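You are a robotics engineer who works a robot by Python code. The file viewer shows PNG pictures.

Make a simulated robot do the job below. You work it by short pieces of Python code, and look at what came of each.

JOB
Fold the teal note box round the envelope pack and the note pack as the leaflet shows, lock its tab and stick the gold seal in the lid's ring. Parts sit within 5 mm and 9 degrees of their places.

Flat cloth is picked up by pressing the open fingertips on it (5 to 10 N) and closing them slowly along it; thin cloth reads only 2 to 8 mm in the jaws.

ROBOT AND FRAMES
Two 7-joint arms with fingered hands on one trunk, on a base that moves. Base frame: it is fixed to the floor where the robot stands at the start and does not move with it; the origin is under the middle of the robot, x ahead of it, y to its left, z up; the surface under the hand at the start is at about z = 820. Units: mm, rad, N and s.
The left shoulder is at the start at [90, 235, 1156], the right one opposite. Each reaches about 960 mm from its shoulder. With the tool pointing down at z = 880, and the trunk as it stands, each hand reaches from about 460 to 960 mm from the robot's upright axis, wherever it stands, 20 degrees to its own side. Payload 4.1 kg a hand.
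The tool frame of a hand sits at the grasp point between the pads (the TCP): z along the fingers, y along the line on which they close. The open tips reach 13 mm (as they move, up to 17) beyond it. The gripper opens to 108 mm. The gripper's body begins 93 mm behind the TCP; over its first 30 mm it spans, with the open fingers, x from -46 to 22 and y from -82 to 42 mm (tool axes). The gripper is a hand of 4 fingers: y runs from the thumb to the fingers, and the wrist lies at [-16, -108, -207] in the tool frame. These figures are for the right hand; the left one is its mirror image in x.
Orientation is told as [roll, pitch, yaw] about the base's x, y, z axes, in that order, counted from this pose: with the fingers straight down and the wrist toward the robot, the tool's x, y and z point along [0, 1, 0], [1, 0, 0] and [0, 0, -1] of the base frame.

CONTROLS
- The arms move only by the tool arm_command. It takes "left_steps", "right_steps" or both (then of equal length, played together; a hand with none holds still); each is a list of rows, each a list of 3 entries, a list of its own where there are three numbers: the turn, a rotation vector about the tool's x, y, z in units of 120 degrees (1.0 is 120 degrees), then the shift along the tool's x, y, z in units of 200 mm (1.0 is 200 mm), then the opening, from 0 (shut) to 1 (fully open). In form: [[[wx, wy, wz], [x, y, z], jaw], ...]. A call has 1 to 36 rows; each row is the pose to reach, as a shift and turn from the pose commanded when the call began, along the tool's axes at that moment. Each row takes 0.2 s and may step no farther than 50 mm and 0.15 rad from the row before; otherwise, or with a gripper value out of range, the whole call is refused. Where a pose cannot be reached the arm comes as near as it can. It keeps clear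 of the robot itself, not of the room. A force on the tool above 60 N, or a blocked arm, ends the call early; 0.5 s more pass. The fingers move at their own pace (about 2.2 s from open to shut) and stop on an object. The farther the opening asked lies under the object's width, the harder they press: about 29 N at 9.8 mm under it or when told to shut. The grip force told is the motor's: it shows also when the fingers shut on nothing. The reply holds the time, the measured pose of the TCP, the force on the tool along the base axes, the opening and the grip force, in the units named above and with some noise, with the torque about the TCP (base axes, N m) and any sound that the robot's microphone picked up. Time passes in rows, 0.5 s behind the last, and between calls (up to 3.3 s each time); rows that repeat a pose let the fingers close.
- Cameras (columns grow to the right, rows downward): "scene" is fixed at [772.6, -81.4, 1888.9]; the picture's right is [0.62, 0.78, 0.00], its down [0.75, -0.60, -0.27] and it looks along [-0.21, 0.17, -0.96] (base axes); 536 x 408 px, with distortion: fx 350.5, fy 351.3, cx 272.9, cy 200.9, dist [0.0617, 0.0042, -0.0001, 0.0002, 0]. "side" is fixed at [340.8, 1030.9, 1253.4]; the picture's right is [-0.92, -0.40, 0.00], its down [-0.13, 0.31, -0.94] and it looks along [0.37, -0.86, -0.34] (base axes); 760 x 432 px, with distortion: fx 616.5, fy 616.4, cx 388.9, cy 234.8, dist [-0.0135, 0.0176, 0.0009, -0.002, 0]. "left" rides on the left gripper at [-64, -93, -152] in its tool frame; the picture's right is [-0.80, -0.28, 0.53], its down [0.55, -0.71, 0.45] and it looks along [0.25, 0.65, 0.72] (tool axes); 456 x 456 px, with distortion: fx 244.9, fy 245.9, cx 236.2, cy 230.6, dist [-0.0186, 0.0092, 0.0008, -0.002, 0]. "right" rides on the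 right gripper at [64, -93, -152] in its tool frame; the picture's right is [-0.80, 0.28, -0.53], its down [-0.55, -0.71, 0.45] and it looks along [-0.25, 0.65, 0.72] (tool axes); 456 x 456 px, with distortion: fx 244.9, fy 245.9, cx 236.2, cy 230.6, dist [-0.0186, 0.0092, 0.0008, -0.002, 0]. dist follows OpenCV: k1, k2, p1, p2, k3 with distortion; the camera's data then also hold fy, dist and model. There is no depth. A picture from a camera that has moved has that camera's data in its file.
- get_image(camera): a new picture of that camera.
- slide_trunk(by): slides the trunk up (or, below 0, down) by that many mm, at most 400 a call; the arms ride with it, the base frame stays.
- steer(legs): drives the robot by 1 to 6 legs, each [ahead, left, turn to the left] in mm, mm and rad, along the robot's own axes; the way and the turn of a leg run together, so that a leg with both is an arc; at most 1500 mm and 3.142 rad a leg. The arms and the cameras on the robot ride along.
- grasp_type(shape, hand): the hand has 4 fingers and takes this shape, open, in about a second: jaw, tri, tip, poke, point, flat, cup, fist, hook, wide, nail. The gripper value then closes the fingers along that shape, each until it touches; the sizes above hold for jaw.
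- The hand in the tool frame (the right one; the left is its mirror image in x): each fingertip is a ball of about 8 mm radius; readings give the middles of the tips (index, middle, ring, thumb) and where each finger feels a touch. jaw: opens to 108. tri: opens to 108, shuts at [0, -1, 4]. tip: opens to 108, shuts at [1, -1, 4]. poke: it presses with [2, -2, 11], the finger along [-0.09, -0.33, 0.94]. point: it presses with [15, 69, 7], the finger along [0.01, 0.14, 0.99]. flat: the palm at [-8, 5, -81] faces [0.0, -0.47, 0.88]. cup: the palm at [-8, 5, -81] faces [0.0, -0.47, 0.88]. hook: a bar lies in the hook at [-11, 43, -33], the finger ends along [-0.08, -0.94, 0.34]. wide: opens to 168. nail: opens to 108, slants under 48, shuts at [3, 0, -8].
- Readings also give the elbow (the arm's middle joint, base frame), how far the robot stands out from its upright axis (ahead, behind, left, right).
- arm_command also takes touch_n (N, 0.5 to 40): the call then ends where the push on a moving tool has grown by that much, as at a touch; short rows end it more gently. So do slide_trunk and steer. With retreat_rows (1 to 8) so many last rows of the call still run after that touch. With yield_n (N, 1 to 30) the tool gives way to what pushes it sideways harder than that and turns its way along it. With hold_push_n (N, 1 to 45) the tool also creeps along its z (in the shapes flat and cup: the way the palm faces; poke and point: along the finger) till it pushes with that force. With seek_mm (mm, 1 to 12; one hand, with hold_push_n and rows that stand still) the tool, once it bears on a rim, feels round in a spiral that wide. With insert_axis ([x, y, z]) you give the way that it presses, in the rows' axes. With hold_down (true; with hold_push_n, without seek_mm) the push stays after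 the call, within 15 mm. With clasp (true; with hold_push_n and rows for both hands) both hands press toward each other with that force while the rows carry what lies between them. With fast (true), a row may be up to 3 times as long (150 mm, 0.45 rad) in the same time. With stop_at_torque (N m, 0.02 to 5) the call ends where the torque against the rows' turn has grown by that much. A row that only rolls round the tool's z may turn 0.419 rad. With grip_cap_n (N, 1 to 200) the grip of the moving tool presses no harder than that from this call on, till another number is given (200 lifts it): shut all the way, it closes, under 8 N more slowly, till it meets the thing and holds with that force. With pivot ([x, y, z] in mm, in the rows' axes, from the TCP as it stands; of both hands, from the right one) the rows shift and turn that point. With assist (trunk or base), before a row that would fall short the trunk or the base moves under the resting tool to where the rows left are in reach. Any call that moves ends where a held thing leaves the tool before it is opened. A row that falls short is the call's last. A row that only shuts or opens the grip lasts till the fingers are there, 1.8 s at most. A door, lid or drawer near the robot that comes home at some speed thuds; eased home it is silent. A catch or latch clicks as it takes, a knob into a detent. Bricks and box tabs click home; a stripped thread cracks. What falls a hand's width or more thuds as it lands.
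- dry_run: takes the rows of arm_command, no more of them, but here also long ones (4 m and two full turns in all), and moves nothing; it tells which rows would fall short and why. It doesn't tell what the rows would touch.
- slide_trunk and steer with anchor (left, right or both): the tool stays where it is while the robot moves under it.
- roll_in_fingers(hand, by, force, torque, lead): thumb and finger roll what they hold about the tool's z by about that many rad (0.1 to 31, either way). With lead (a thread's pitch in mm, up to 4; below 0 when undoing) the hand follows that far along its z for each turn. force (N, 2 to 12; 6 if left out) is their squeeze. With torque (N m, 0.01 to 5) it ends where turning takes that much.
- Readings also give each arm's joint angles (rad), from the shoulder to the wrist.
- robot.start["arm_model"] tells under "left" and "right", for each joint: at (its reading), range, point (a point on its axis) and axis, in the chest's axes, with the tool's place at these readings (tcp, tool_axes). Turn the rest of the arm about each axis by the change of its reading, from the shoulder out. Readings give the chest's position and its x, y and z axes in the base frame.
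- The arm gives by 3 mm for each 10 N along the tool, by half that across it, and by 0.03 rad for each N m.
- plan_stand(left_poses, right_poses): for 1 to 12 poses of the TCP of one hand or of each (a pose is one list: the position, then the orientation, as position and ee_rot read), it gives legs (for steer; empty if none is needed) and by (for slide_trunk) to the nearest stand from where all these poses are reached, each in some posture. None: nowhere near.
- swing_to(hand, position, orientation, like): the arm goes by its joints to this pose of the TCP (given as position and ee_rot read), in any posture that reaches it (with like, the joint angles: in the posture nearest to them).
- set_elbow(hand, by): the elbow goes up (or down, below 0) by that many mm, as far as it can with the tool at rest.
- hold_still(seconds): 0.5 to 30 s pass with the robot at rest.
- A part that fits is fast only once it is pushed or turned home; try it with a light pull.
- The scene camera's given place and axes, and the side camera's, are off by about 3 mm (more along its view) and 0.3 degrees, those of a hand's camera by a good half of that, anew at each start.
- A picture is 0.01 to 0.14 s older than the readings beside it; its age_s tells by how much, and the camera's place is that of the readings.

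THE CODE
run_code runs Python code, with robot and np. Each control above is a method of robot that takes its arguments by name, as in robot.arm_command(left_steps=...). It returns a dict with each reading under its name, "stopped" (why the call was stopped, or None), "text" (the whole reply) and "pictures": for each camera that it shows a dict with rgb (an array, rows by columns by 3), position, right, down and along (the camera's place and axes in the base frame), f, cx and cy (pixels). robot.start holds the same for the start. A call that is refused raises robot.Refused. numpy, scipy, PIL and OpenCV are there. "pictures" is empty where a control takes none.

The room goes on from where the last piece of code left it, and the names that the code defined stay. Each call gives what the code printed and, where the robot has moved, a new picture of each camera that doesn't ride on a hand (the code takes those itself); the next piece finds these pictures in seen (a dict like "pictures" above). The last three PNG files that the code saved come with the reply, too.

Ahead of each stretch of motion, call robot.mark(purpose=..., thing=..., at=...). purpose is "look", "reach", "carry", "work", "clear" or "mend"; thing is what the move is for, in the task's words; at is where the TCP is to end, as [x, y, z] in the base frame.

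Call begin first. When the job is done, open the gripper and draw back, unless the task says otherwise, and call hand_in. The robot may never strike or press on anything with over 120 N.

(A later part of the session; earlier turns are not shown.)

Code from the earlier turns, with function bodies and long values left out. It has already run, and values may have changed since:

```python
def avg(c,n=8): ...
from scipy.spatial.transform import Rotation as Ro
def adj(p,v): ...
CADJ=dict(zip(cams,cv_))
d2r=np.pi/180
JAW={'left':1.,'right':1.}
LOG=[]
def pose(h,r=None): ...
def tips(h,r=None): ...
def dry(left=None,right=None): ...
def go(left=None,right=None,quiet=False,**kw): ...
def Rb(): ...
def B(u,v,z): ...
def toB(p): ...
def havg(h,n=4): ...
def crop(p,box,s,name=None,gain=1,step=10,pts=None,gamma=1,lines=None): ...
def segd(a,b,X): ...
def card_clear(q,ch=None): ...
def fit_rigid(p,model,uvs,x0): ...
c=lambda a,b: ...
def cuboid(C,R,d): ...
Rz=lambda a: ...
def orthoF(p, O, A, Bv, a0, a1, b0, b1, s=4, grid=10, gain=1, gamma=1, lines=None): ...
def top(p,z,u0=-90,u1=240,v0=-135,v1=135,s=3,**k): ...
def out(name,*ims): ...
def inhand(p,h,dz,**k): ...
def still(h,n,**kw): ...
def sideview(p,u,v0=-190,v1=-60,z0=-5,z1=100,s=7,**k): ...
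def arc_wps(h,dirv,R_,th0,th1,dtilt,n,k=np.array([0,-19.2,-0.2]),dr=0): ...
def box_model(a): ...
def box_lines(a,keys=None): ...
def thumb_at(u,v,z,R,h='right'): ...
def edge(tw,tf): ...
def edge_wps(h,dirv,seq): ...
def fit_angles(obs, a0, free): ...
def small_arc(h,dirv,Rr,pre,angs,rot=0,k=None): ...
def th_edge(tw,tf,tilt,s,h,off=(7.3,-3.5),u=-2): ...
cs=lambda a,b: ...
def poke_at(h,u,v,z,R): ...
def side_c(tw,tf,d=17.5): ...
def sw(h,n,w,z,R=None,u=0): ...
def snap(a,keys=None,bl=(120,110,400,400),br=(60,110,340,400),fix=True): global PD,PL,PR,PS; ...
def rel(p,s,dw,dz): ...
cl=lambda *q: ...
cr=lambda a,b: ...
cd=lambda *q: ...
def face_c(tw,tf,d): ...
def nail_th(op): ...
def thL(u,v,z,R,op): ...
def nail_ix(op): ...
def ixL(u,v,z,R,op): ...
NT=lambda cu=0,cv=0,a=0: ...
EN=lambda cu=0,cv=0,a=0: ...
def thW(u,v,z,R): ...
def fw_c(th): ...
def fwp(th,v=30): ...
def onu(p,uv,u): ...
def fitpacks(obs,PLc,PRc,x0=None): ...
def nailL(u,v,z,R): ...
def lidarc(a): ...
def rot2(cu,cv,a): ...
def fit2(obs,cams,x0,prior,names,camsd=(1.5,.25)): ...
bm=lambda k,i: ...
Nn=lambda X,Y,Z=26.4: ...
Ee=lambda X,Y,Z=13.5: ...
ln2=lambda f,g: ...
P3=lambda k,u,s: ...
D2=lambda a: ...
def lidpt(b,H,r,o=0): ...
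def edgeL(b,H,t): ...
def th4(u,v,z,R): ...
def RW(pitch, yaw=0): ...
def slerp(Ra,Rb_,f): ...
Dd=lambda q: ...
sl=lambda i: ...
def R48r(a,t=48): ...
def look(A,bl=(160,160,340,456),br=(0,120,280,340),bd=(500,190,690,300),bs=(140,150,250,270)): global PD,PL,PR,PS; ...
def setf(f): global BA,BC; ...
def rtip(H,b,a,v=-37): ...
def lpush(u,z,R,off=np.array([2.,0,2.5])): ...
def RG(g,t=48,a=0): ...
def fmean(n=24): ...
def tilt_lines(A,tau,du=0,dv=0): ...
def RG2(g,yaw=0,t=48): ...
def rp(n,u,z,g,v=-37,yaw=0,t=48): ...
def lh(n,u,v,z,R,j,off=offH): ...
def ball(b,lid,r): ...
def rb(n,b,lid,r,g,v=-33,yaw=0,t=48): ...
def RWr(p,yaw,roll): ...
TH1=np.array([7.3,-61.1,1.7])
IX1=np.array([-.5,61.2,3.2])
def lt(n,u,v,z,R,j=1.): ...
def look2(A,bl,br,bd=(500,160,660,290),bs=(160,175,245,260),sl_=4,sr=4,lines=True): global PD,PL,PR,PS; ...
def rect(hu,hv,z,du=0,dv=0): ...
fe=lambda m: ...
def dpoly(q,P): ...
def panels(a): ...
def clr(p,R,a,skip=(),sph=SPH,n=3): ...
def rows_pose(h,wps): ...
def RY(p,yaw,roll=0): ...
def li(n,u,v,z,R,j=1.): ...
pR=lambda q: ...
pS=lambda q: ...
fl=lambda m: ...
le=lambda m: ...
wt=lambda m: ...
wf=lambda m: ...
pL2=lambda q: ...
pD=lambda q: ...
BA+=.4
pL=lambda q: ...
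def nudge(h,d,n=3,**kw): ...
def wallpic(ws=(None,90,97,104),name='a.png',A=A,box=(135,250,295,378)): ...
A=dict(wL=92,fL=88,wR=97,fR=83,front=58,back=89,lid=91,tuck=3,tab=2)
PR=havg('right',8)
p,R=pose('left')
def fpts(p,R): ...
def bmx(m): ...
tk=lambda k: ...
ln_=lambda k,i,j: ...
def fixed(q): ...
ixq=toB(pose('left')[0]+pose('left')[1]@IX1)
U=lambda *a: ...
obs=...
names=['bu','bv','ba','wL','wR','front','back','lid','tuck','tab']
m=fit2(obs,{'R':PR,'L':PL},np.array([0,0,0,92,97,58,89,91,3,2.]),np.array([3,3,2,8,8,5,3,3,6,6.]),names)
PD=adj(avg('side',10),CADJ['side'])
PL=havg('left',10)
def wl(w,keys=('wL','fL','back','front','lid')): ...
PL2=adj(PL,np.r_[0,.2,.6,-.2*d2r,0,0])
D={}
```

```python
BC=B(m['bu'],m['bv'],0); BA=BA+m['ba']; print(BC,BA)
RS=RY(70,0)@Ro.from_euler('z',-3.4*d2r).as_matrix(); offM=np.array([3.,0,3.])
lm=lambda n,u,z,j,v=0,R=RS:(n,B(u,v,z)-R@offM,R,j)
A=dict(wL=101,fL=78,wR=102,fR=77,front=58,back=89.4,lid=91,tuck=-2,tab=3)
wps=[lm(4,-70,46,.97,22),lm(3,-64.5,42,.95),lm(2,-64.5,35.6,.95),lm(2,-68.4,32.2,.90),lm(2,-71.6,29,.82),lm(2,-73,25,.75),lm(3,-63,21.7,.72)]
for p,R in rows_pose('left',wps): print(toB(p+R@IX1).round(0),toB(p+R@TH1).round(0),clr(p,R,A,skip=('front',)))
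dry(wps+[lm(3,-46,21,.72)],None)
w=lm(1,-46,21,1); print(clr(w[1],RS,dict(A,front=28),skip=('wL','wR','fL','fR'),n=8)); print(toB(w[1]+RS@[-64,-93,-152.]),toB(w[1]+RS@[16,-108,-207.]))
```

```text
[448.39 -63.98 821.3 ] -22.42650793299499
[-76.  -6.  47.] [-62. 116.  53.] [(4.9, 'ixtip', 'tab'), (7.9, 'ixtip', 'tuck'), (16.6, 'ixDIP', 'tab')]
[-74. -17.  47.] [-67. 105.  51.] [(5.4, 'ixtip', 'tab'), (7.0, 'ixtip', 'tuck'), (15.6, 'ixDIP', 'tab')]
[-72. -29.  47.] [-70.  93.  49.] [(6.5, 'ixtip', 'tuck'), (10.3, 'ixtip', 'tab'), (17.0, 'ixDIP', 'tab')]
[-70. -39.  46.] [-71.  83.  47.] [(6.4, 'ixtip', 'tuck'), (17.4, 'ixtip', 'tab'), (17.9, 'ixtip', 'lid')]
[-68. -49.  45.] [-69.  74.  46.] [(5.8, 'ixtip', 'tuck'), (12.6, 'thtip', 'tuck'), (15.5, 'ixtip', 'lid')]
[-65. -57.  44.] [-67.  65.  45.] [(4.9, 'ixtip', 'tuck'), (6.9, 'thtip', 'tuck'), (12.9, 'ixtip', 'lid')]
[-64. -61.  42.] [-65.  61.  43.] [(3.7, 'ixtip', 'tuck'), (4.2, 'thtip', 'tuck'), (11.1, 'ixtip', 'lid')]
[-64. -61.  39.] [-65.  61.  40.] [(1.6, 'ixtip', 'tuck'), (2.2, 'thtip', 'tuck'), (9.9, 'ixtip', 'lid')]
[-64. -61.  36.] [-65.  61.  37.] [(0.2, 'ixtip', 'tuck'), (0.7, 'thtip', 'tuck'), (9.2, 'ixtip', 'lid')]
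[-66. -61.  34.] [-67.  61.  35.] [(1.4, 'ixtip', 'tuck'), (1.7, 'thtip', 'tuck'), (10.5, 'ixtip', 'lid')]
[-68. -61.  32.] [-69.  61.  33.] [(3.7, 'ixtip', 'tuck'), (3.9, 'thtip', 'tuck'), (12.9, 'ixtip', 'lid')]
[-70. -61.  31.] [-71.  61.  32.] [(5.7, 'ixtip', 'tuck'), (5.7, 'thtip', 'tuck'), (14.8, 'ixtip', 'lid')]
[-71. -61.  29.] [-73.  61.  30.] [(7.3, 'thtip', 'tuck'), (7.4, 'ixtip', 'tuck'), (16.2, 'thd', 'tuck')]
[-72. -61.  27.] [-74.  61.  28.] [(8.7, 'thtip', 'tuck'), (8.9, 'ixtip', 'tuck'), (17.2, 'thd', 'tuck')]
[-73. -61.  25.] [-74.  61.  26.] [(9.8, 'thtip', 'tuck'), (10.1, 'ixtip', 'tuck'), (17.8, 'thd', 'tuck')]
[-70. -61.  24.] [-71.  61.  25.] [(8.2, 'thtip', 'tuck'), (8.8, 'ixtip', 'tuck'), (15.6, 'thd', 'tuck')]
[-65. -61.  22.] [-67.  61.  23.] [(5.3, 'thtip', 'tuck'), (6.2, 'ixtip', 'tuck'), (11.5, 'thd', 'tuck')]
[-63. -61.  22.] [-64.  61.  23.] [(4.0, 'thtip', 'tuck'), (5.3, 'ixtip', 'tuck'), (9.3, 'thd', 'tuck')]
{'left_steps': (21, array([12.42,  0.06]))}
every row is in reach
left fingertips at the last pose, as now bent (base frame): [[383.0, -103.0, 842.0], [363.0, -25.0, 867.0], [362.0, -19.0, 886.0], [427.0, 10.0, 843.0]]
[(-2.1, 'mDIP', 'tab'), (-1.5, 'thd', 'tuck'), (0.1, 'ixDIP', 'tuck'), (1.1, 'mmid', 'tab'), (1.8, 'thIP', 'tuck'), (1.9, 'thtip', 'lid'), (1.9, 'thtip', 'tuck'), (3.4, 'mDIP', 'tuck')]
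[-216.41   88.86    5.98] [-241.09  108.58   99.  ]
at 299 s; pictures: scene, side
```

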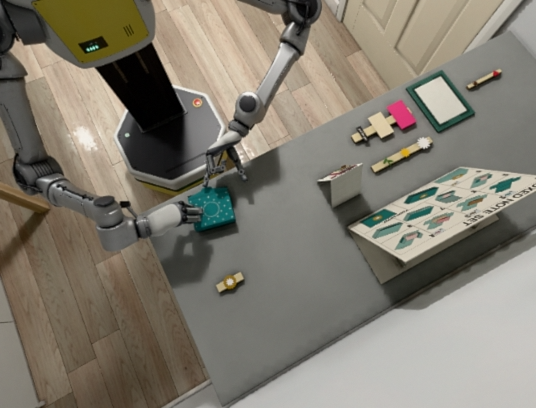

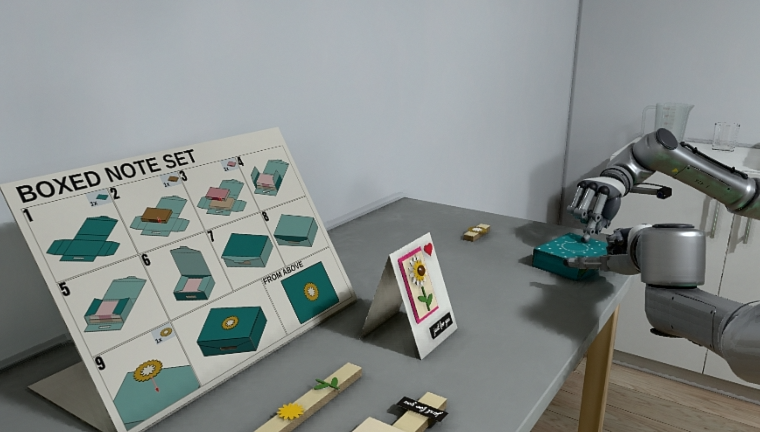

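```python
RS=RY(67,0)@Ro.from_euler('z',-3.4*d2r).as_matrix()
lm=lambda n,u,z,j,v=0,R=RS:(n,B(u,v,z)-R@offM,R,j)
wps=[lm(4,-70,46,.96,22),lm(4,-65,39.5,.92)]
robot.mark(purpose='mend',thing='side walls of the note box (square them from inside)',at=list(map(float,wps[-1][1])))
r=go(left=wps)
print(toB(tips('left')[0]),toB(tips('left')[3]),toB(tips('right')[0]))
look2(A,(170,170,330,410),(100,190,300,380),sl_=4,sr=4)
```

```text
t 301.1 stopped: None
left [383.5 -37.9 859.5] [  66.98   -2.86 -110.92] F [-1.0, -0.3, -0.1] T [0.0, 0.02, -0.01] open 98.2 grip 0.0 nail
   tips [[-0.3, 55.8, 4.0], [9.7, -3.8, -50.6], [27.1, -7.1, -59.2], [7.0, -56.6, 2.4]] q [0.763, 0.937, -1.349, 2.056, -0.497, -0.414, 0.279] elb [190.1, 463.3, 989.1]
  > right_touch: [[2.2, -1.1, 8.8], -, -, -]
  > left joints allow a turn about the tool's z of: [2.269, -1.222]
[-64.9  -56.36  39.15] [-66.47  56.26  40.87] [ -2.34 -30.59  40.18]
at 301 s; pictures: scene, side, a.png, b.png
```

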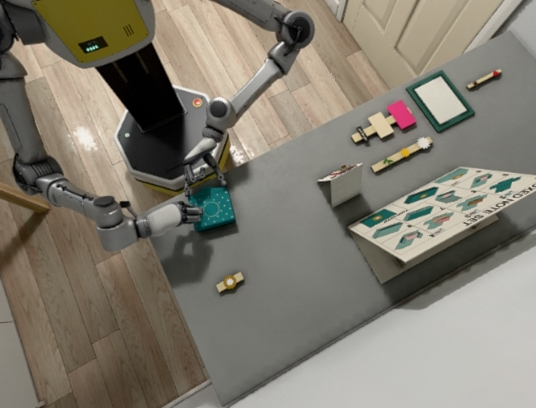

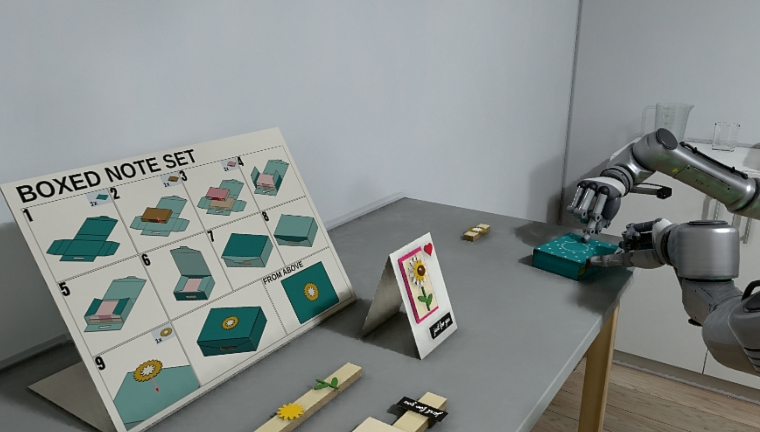

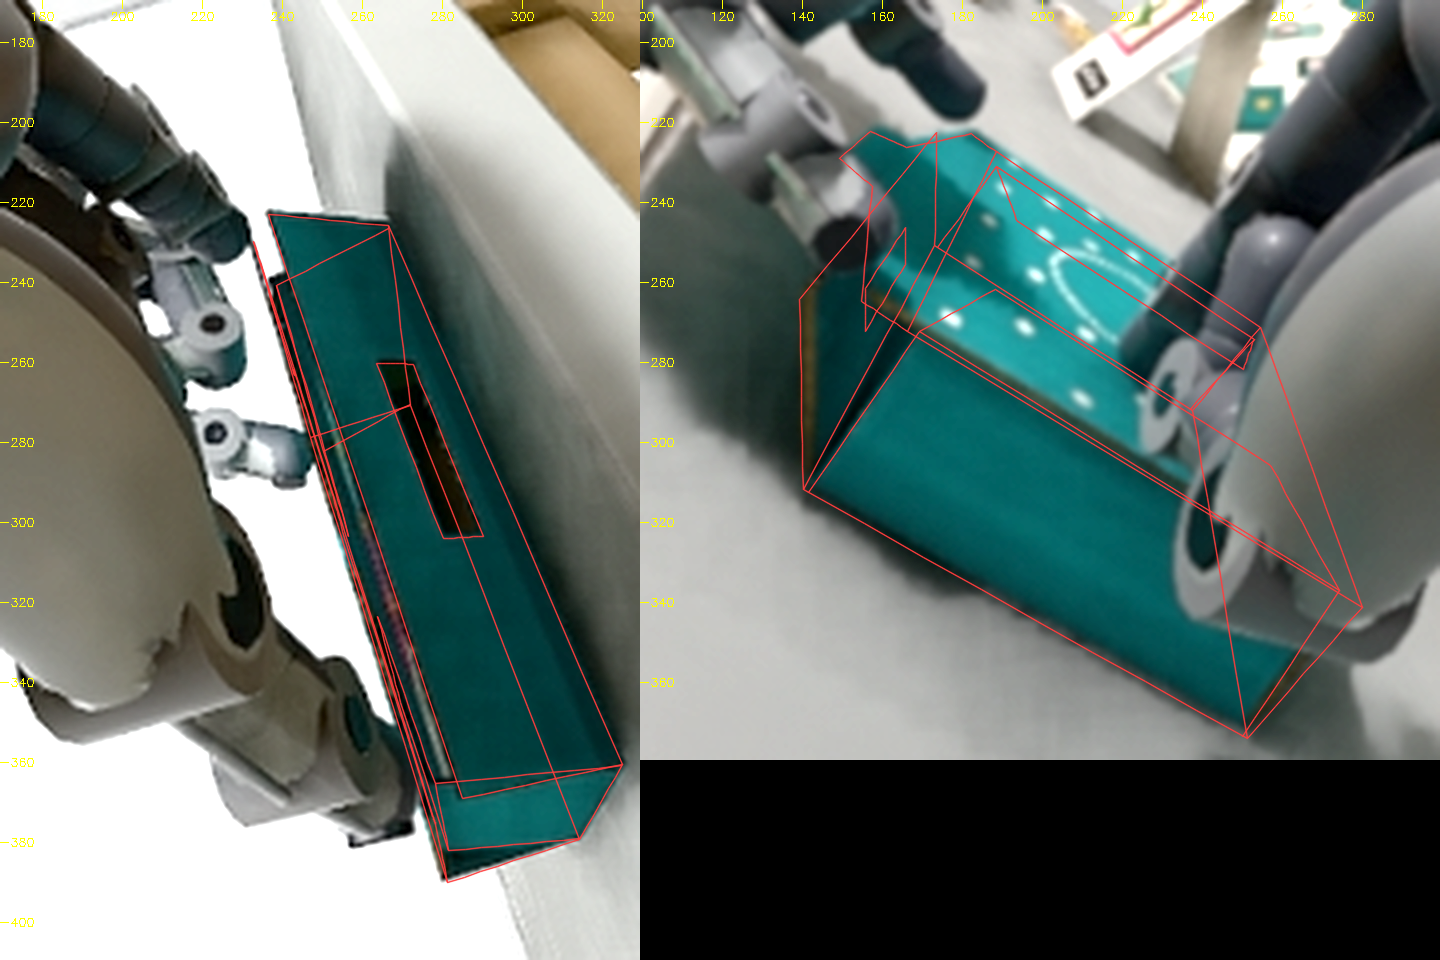

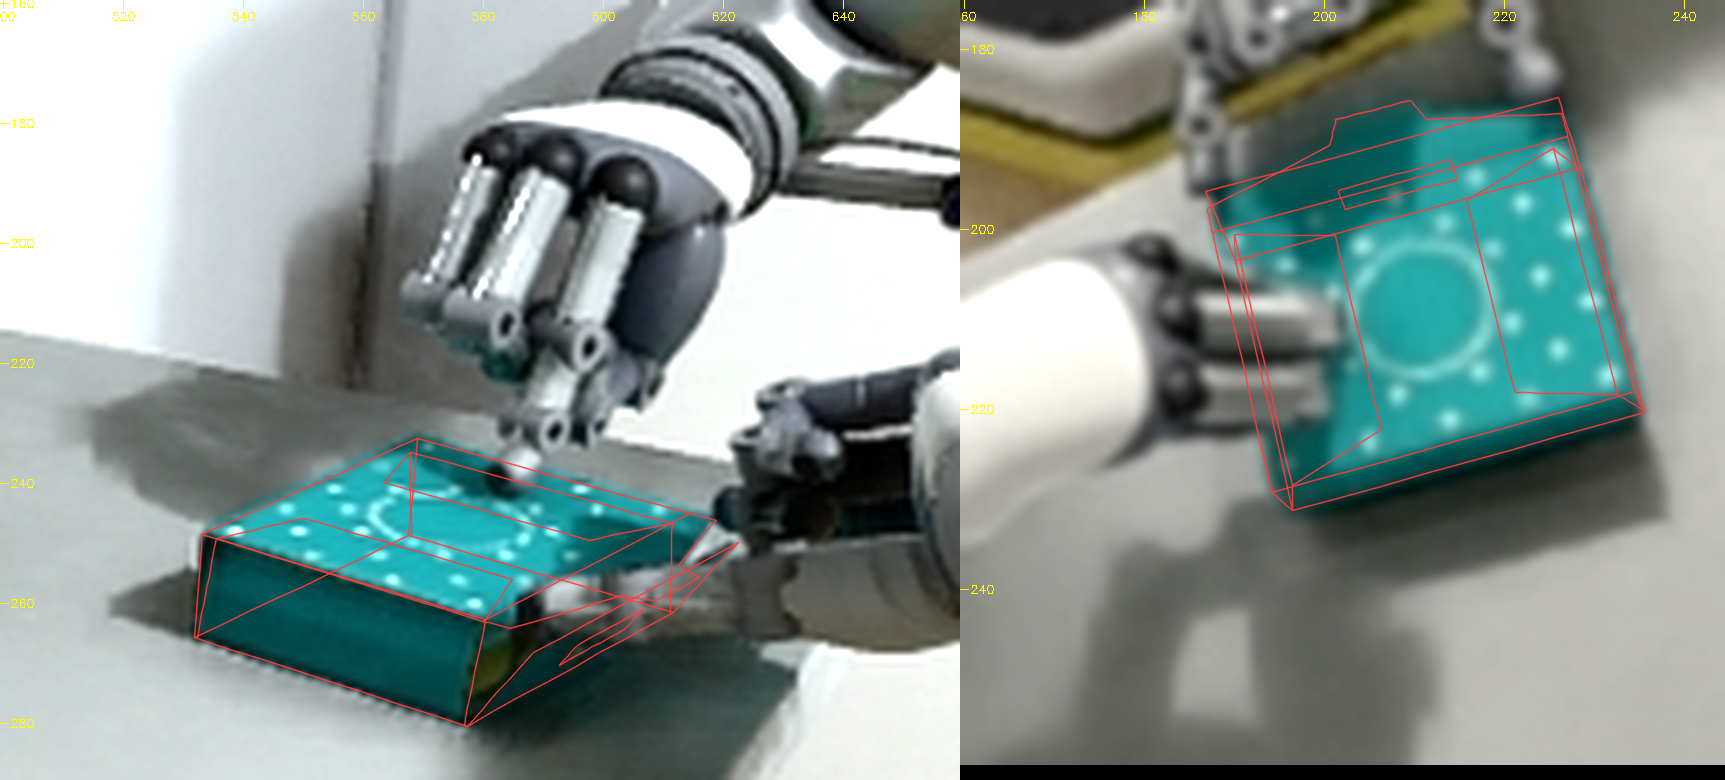

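```python
wps=[lm(2,-64.3,35.3,.92),lm(2,-68.2,32,.88),lm(2,-71.4,28.8,.82),lm(2,-72.5,24.5,.75),lm(4,-59,21.3,.72)]
r=go(left=wps)
print(toB(tips('left')[0]),toB(tips('left')[3]),toB(tips('right')[0]))
A['front']=32
look2(A,(200,190,360,420),(100,200,300,380),sl_=4,sr=4)
```

```text
t 304.0 stopped: None
left [391.4 -39.9 841.6] [  66.69   -3.38 -111.15] F [0.2, 0.6, 1.5] T [0.03, 0.0, -0.02] open 81.3 grip 7.6 nail
   tips [[0.2, 47.1, 4.3], [10.6, -3.8, -50.5], [26.5, -7.5, -59.9], [5.4, -49.5, 3.6]] q [0.719, 0.902, -1.314, 1.993, -0.524, -0.363, 0.279] elb [184.5, 455.8, 972.3]
  > right_touch: [[2.6, -1.1, 9.2], -, -, -]
  > left joints allow a turn about the tool's z of: [3.665, -1.222]
[-56.79 -46.49  21.56] [-57.53  50.25  20.91] [ -2.38 -30.49  40.28]
at 304 s; pictures: scene, side, a.png, b.png
```

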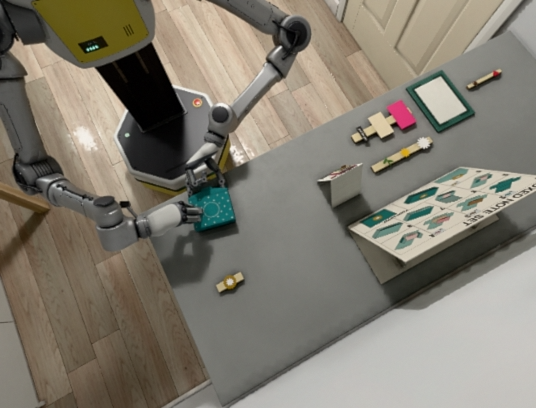

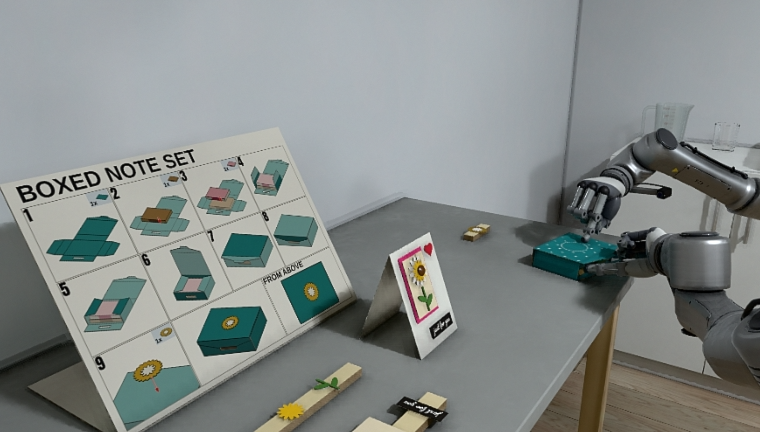

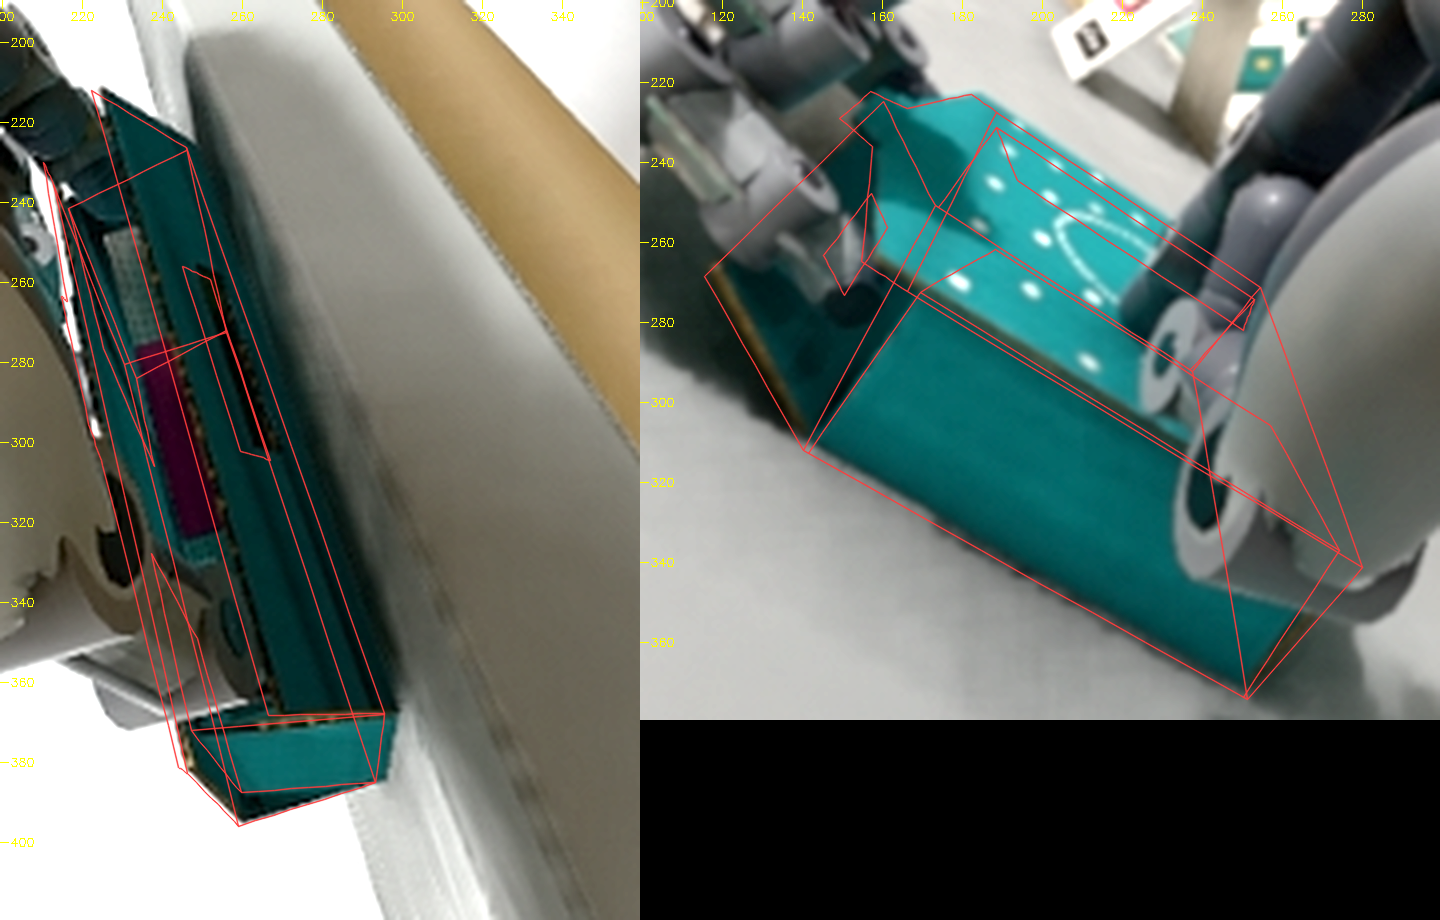

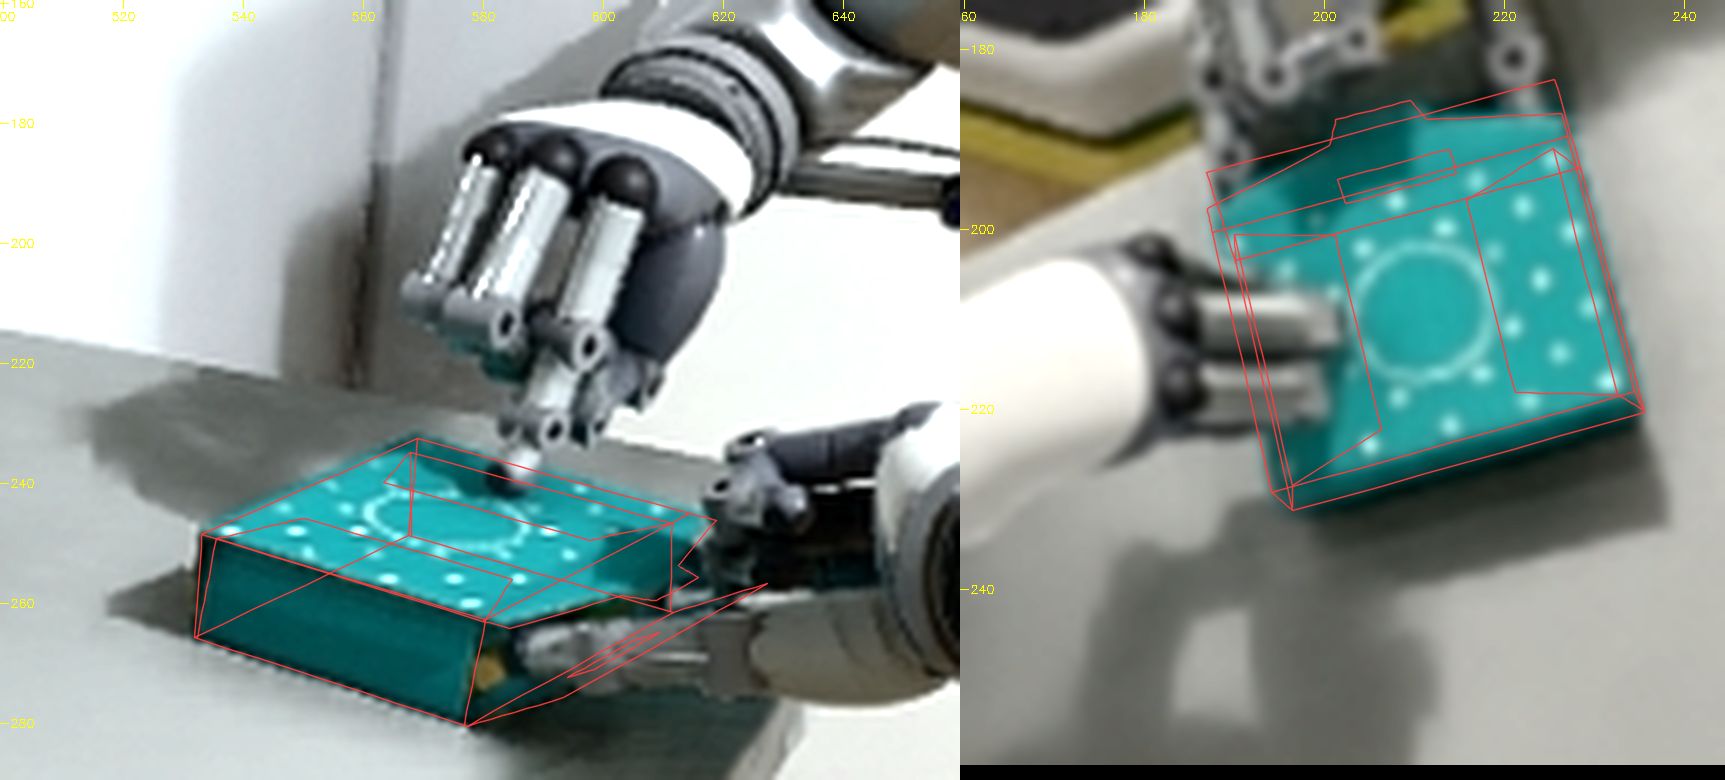

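```python
PR=havg('right',8);PL=havg('left',8);PS=adj(avg('scene',8),CADJ['scene']);PD=adj(avg('side',8),CADJ['side'])
out('a.png',crop(PL,(205,205,275,315),8,None,2.6,10,gamma=.7),crop(PL,(225,305,305,400),8,None,2.6,10,gamma=.7))
out('b.png',crop(PR,(110,215,200,320),8,None,2.4,10,gamma=.75),crop(PD,(565,250,615,290),14,None,2.2,10,gamma=.75))
```

```text
at 304 s; pictures: a.png, b.png
```

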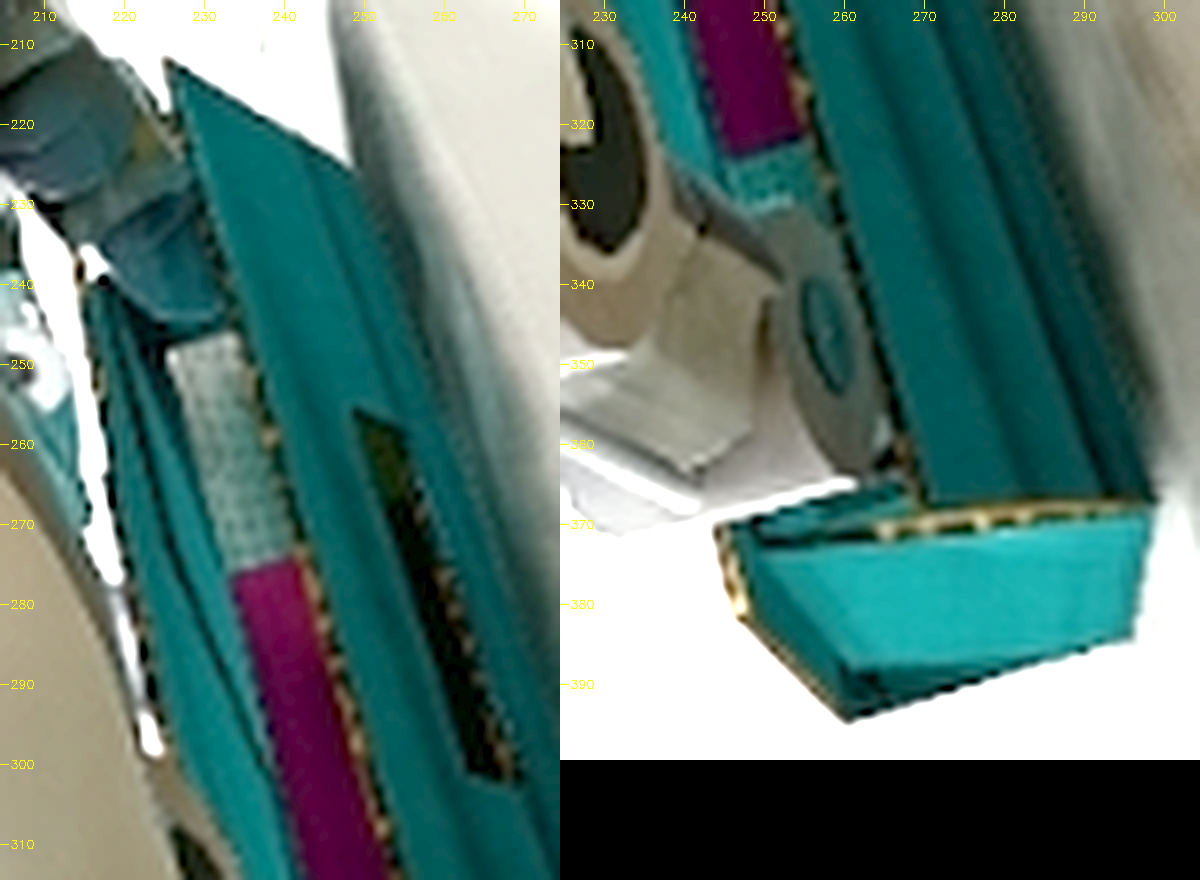

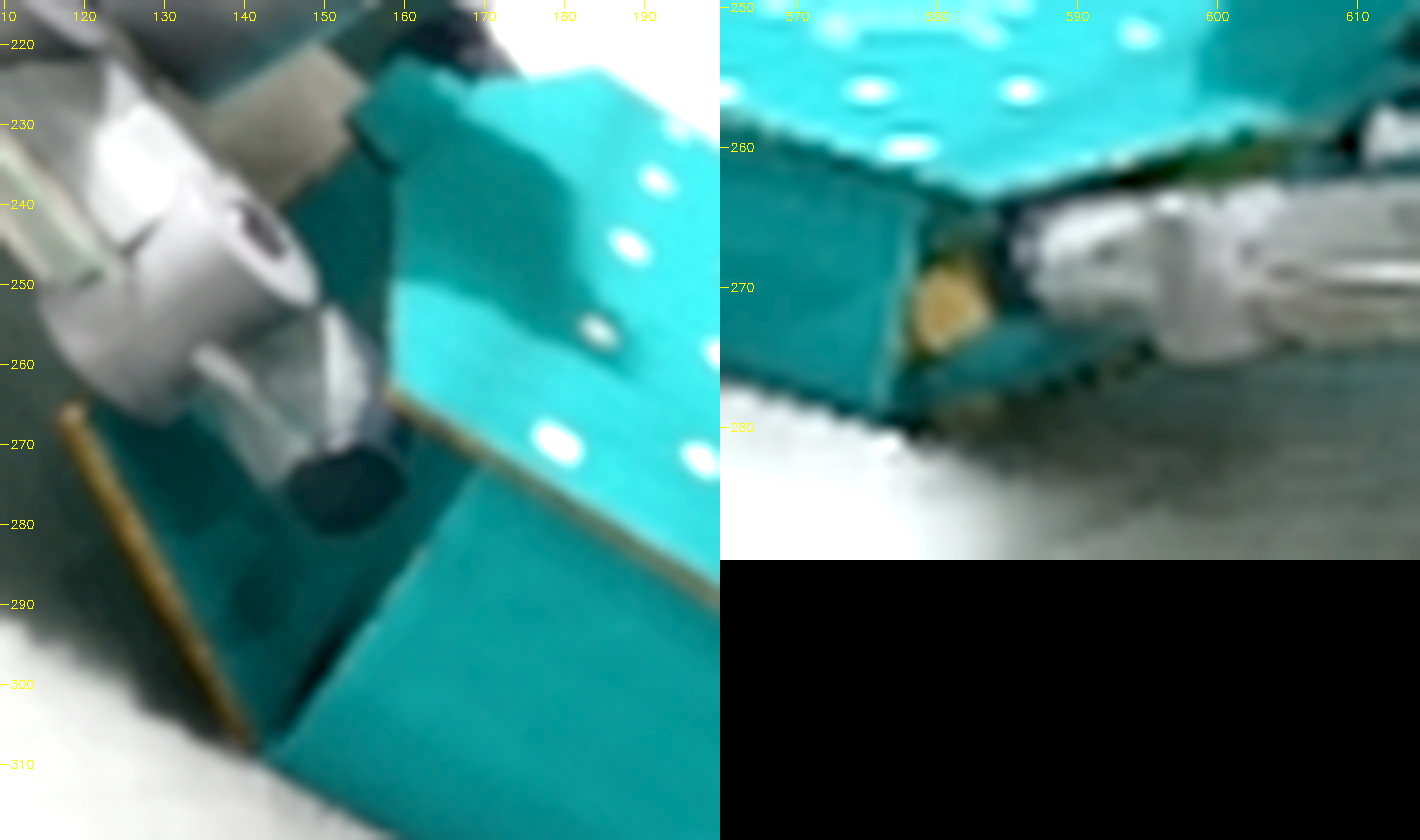

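```python
obs=[('R',U(141.5,308.8),bm('front',3)),('R',U(118.5,266),bm('front',2)),('R',U(158.7,264),tk('cR')),('R',U(160,235.3),tk('rR')),('R',U(153.5,229),tk('tR')),('R',U(160,222.2),tk('tL')),('R',U(184,223.3),tk('cL')),
('R',U(146,306),ln_('wR',2,3)),('R',U(162,283.5),ln_('wR',2,3)),('R',U(168.7,274.5),ln_('wR',2,3)),('R',U(175,274),ln_('lid',2,3)),('R',U(199,289),ln_('lid',2,3)),
('L',U(225,211.8),bm('front',2)),('L',U(248.5,225.8),bm('front',3)),('L',U(269.5,367.5),bm('front',1)),('L',U(298,367.8),bm('front',0)),('L',U(248.5,255.5),sl(2)),('L',U(254.5,257.8),sl(3)),('L',U(269.5,302.5),sl(0)),('L',U(263,301),sl(1)),('L',U(250,372.3),wf),('L',U(290,368.6),wf),('L',U(244.8,370.8),tk('cL')),('L',U(260.7,394.2),bm('lid',0)),('L',U(296,383.8),bm('back',0)),('L',U(261,387.6),bm('wL',1)),
('L',U(225.5,248.5),Nn(-37.2,-52.3)),('L',U(233.5,276),lambda m:Nn(-37.5,-m['bw'],26.6)(m)),('L',U(244.5,324),lambda m:Nn(-37.5,m['bw'],26.6)(m))]
names=['bu','bv','ba','wL','wR','front','back','lid','tuck','tab','nu','nv','na','bw']
m=fit2(obs,{'R':PR,'L':PL},np.array([0,0,0,101,102,32,89,91,0,2.,0,1,0,21]),np.array([3,3,2,8,8,5,3,3,6,6.,1.5,4,2,1.5]),names)
print(toB(tips('left')[0]),toB(tips('left')[3]),toB(pose('left')[0]+pose('left')[1]@offM))
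```

```text
cams [-0.8 -2.1 -0.1 -0.  -0.1  0.   0.5  1.4  1.2 -0.3  0.   0.1]
{'bu': (0.5, 1.3), 'bv': (1.2, 1.8), 'ba': (-0.2, 0.2), 'wL': (99.4, 0.7), 'wR': (99.0, 7.5), 'front': (31.9, 0.7), 'back': (87.4, 0.7), 'lid': (92.7, 0.8), 'tuck': (-1.6, 2.1), 'tab': (2.8, 4.8), 'nu': (-0.2, 1.4), 'nv': (2.1, 1.1), 'na': (0.2, 1.2), 'bw': (21.3, 0.4)}
[[0.6, 0.3], [-0.3, 0.4], [-0.1, -0.6], [0.6, 0.9], [-1.2, -0.3], [-0.1, -0.2], [0.4, -0.2], [0.1, 0.0], [-0.0, 0.0], [-0.3, 0.0], [-0.0, 0.0], [0.0, 0.0], [-0.2, -0.5], [-0.4, -0.0], [-0.4, -0.1], [-0.3, -0.9], [-0.6, -0.6], [0.3, 0.5], [0.5, 0.9], [-0.3, 0.2], [-0.2, 0.0], [0.6, 0.0], [1.2, 9.8], [0.1, 0.4], [-1.2, 0.1], [0.4, -0.2], [0.9, -0.2], [-0.3, 0.1], [0.9, -0.1]]
[-56.79 -46.49  21.56] [-57.53  50.25  20.91] [-57.93   0.7   21.87]
at 304 s; pictures: none, as the robot has not moved
```

```python
def rel(h,wps):
    """wps: (rows,(du,dv,dz) from the commanded pose in box axes, jaw)"""
    p,R=pose(h); return [(n,p+Rb()@np.array(d,float),R,j) for n,d,j in wps]
wps=rel('left',[(2,(2.5,.5,-.3),.66),(4,(12,.7,-.6),.66),(2,(12.3,.7,-.6),.80),(4,(13.6,.7,-.6),.95),(1,(13.6,.7,-.6),.95)])
robot.mark(purpose='mend',thing='side walls of the note box (spread them upright)',at=list(map(float,wps[-1][1])))
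r=go(left=wps)
print(toB(tips('left')[0]),toB(tips('left')[3]),toB(tips('right')[0]))
A.update(wL=83,wR=83,fL=96,fR=96,front=36,back=88,lid=92)
look2(A,(190,190,350,430),(100,200,300,390),sl_=4,sr=4)
```

```text
t 305.4 stopped: stopped in row 5 (left hand): the held thing left the tool; the commanded pose is now the measured one
left [396.3 -41.2 840.1] [  66.69   -3.38 -111.15] F [-0.5, 0.1, 0.2] T [-0.02, 0.01, -0.01] open 71.2 grip 0.0 nail
   tips [[0.2, 43.2, 3.7], [9.2, -4.1, -49.5], [26.9, -7.8, -59.8], [4.7, -45.0, 3.3]] q [0.723, 0.897, -1.309, 1.979, -0.52, -0.353, 0.279] elb [179.0, 449.7, 974.1]
  > right_touch: [[1.7, -0.4, 9.4], -, -, -]
  > left joints allow a turn about the tool's z of: [3.665, -1.222]
  > stopped in row 5 (left hand): the held thing left the tool; the commanded pose is now the measured one
[-52.4  -41.93  20.07] [-52.95  46.38  19.15] [ -2.43 -30.62  40.28]
at 305 s; pictures: scene, side, a.png, b.png
```

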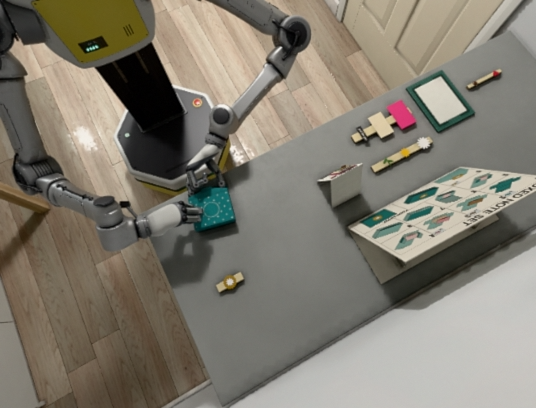

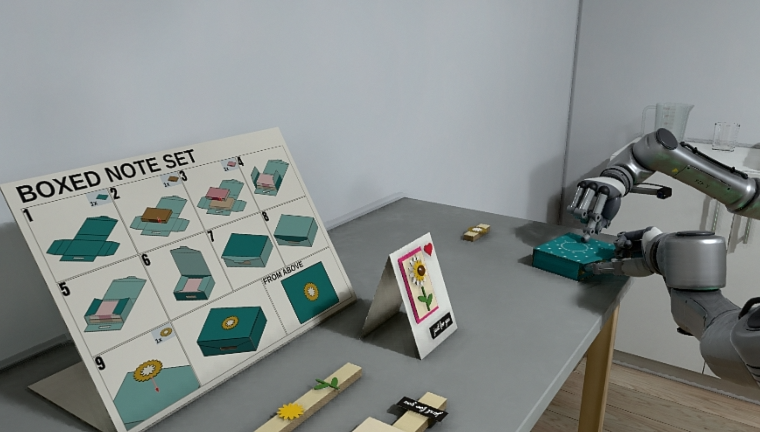

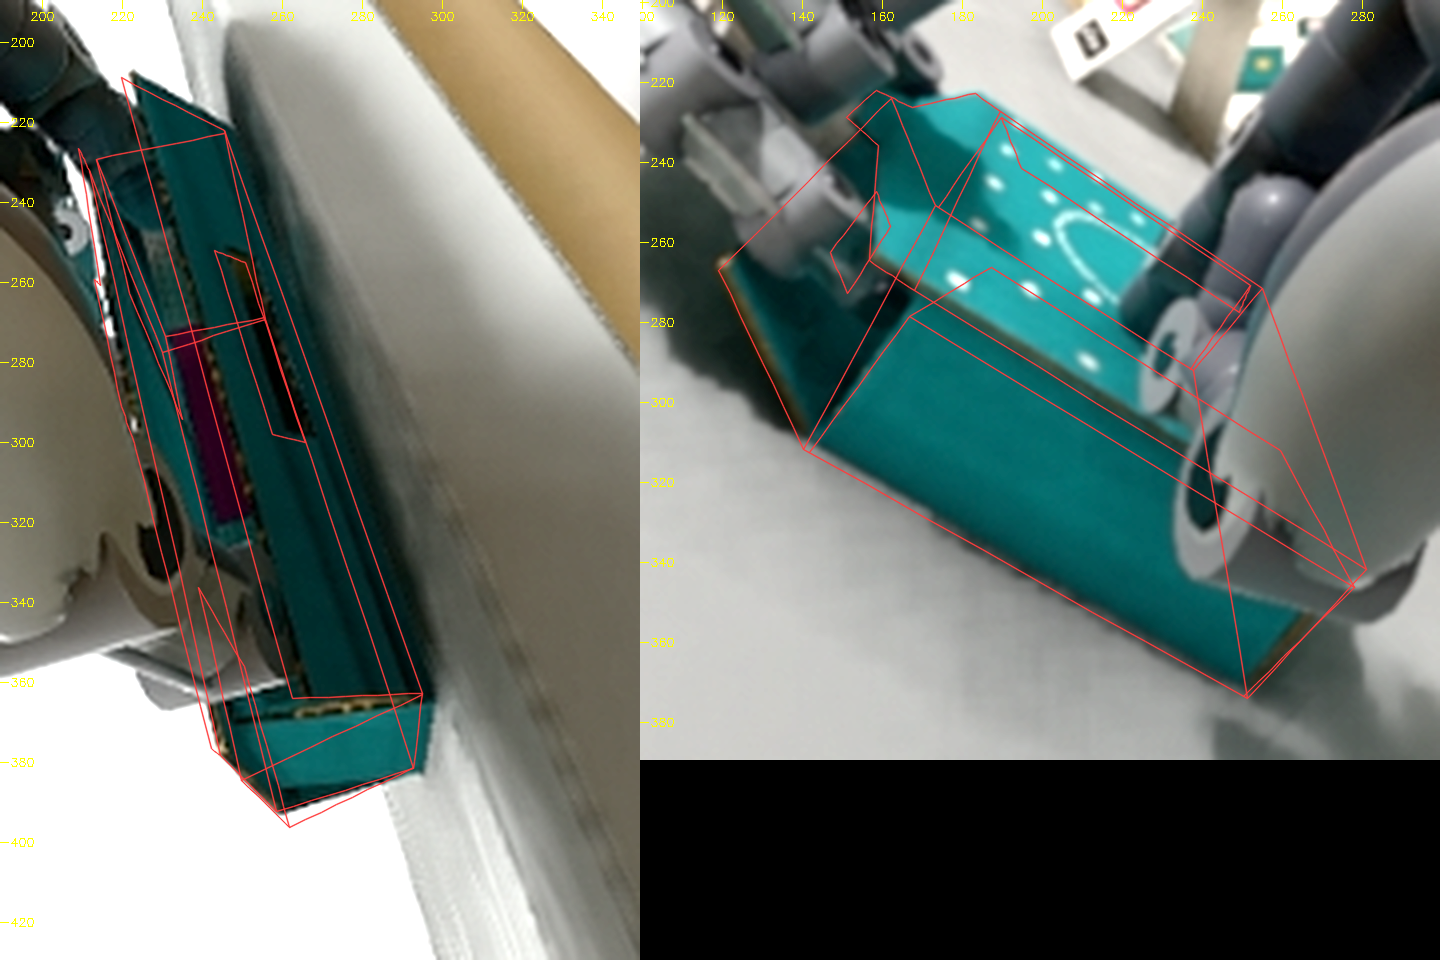

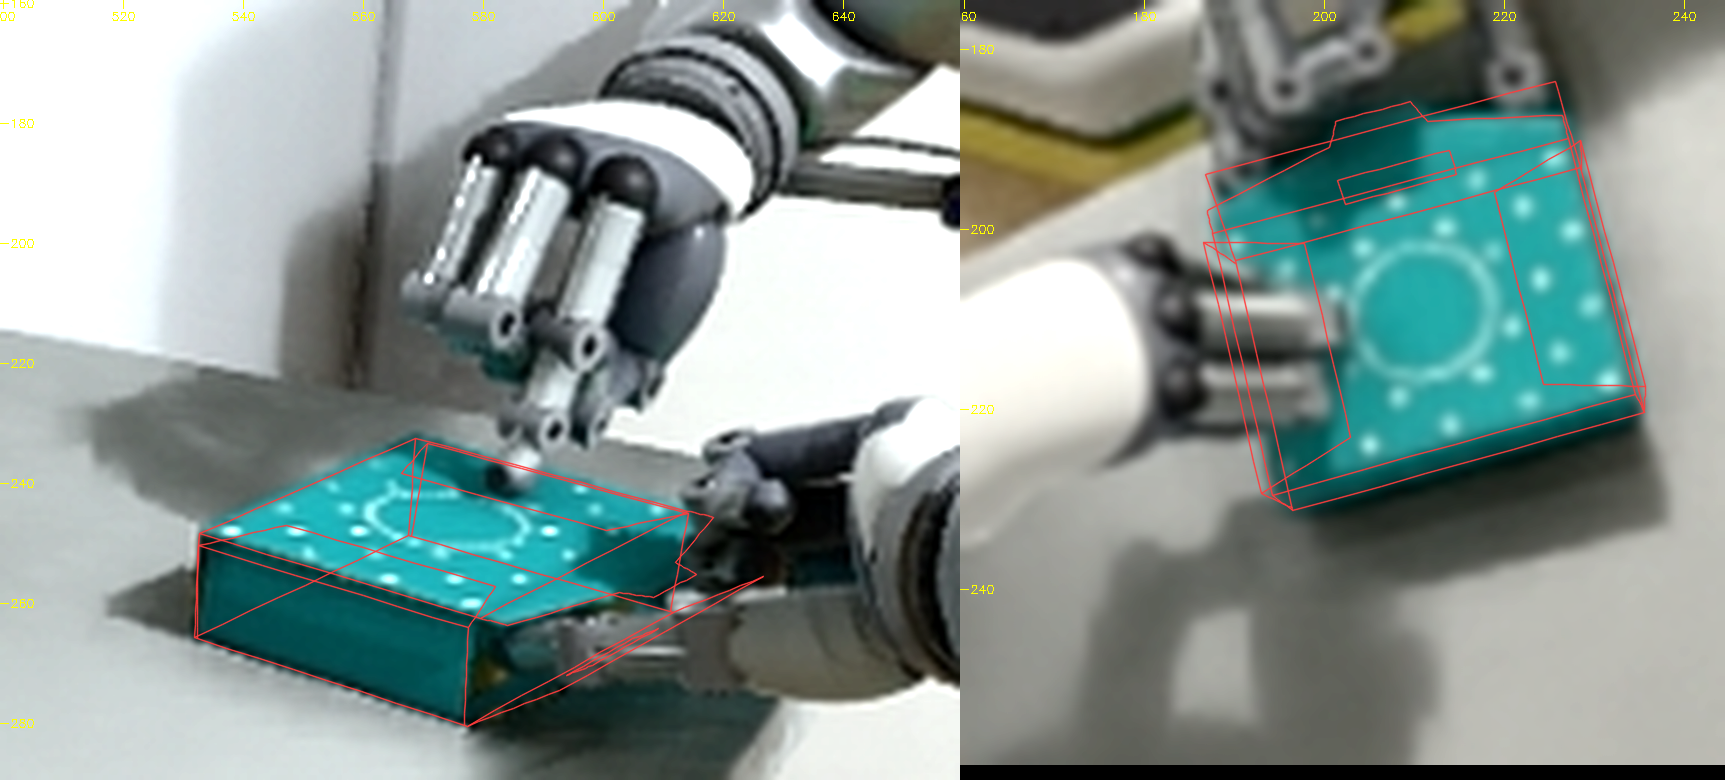

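```python
JAW['left']=.66
q=toB(pose('left')[0]+pose('left')[1]@offM); print(q)
du=-46.6-q[0]; print(du)
wps=rel('left',[(3,(du,-.3,.4),.66),(2,(du+.3,-.3,.4),.80),(4,(du+1.6,-.3,.4),.95),(1,(du+1.6,-.3,.4),.95)])
r=go(left=wps)
print(toB(tips('left')[0]),toB(tips('left')[3]),toB(tips('right')[0]))
look2(A,(190,190,350,430),(100,200,300,390),sl_=4,sr=4)
```

```text
[-52.9    1.36  20.37]
6.300256319316077
t 308.3 stopped: None
left [403.7 -44.7 840.4] [  66.69   -3.44 -111.15] F [-0.6, -0.8, -0.5] T [0.0, 0.0, -0.03] open 106.2 grip 2.7 nail
   tips [[-0.5, 59.5, 4.2], [9.2, -4.1, -49.5], [27.2, -7.2, -59.5], [7.4, -61.9, 1.3]] q [0.731, 0.888, -1.306, 1.958, -0.511, -0.34, 0.279] elb [186.6, 450.0, 971.8]
  > left_touch: [-, -, -, [8.0, -64.0, -0.7]]
  > right_touch: [[2.2, -0.9, 8.8], -, -, -]
  > left joints allow a turn about the tool's z of: [3.84, -1.222]
[-43.68 -58.65  20.55] [-45.92  63.01  21.66] [ -2.31 -30.14  40.58]
at 308 s; pictures: scene, side, a.png, b.png
```

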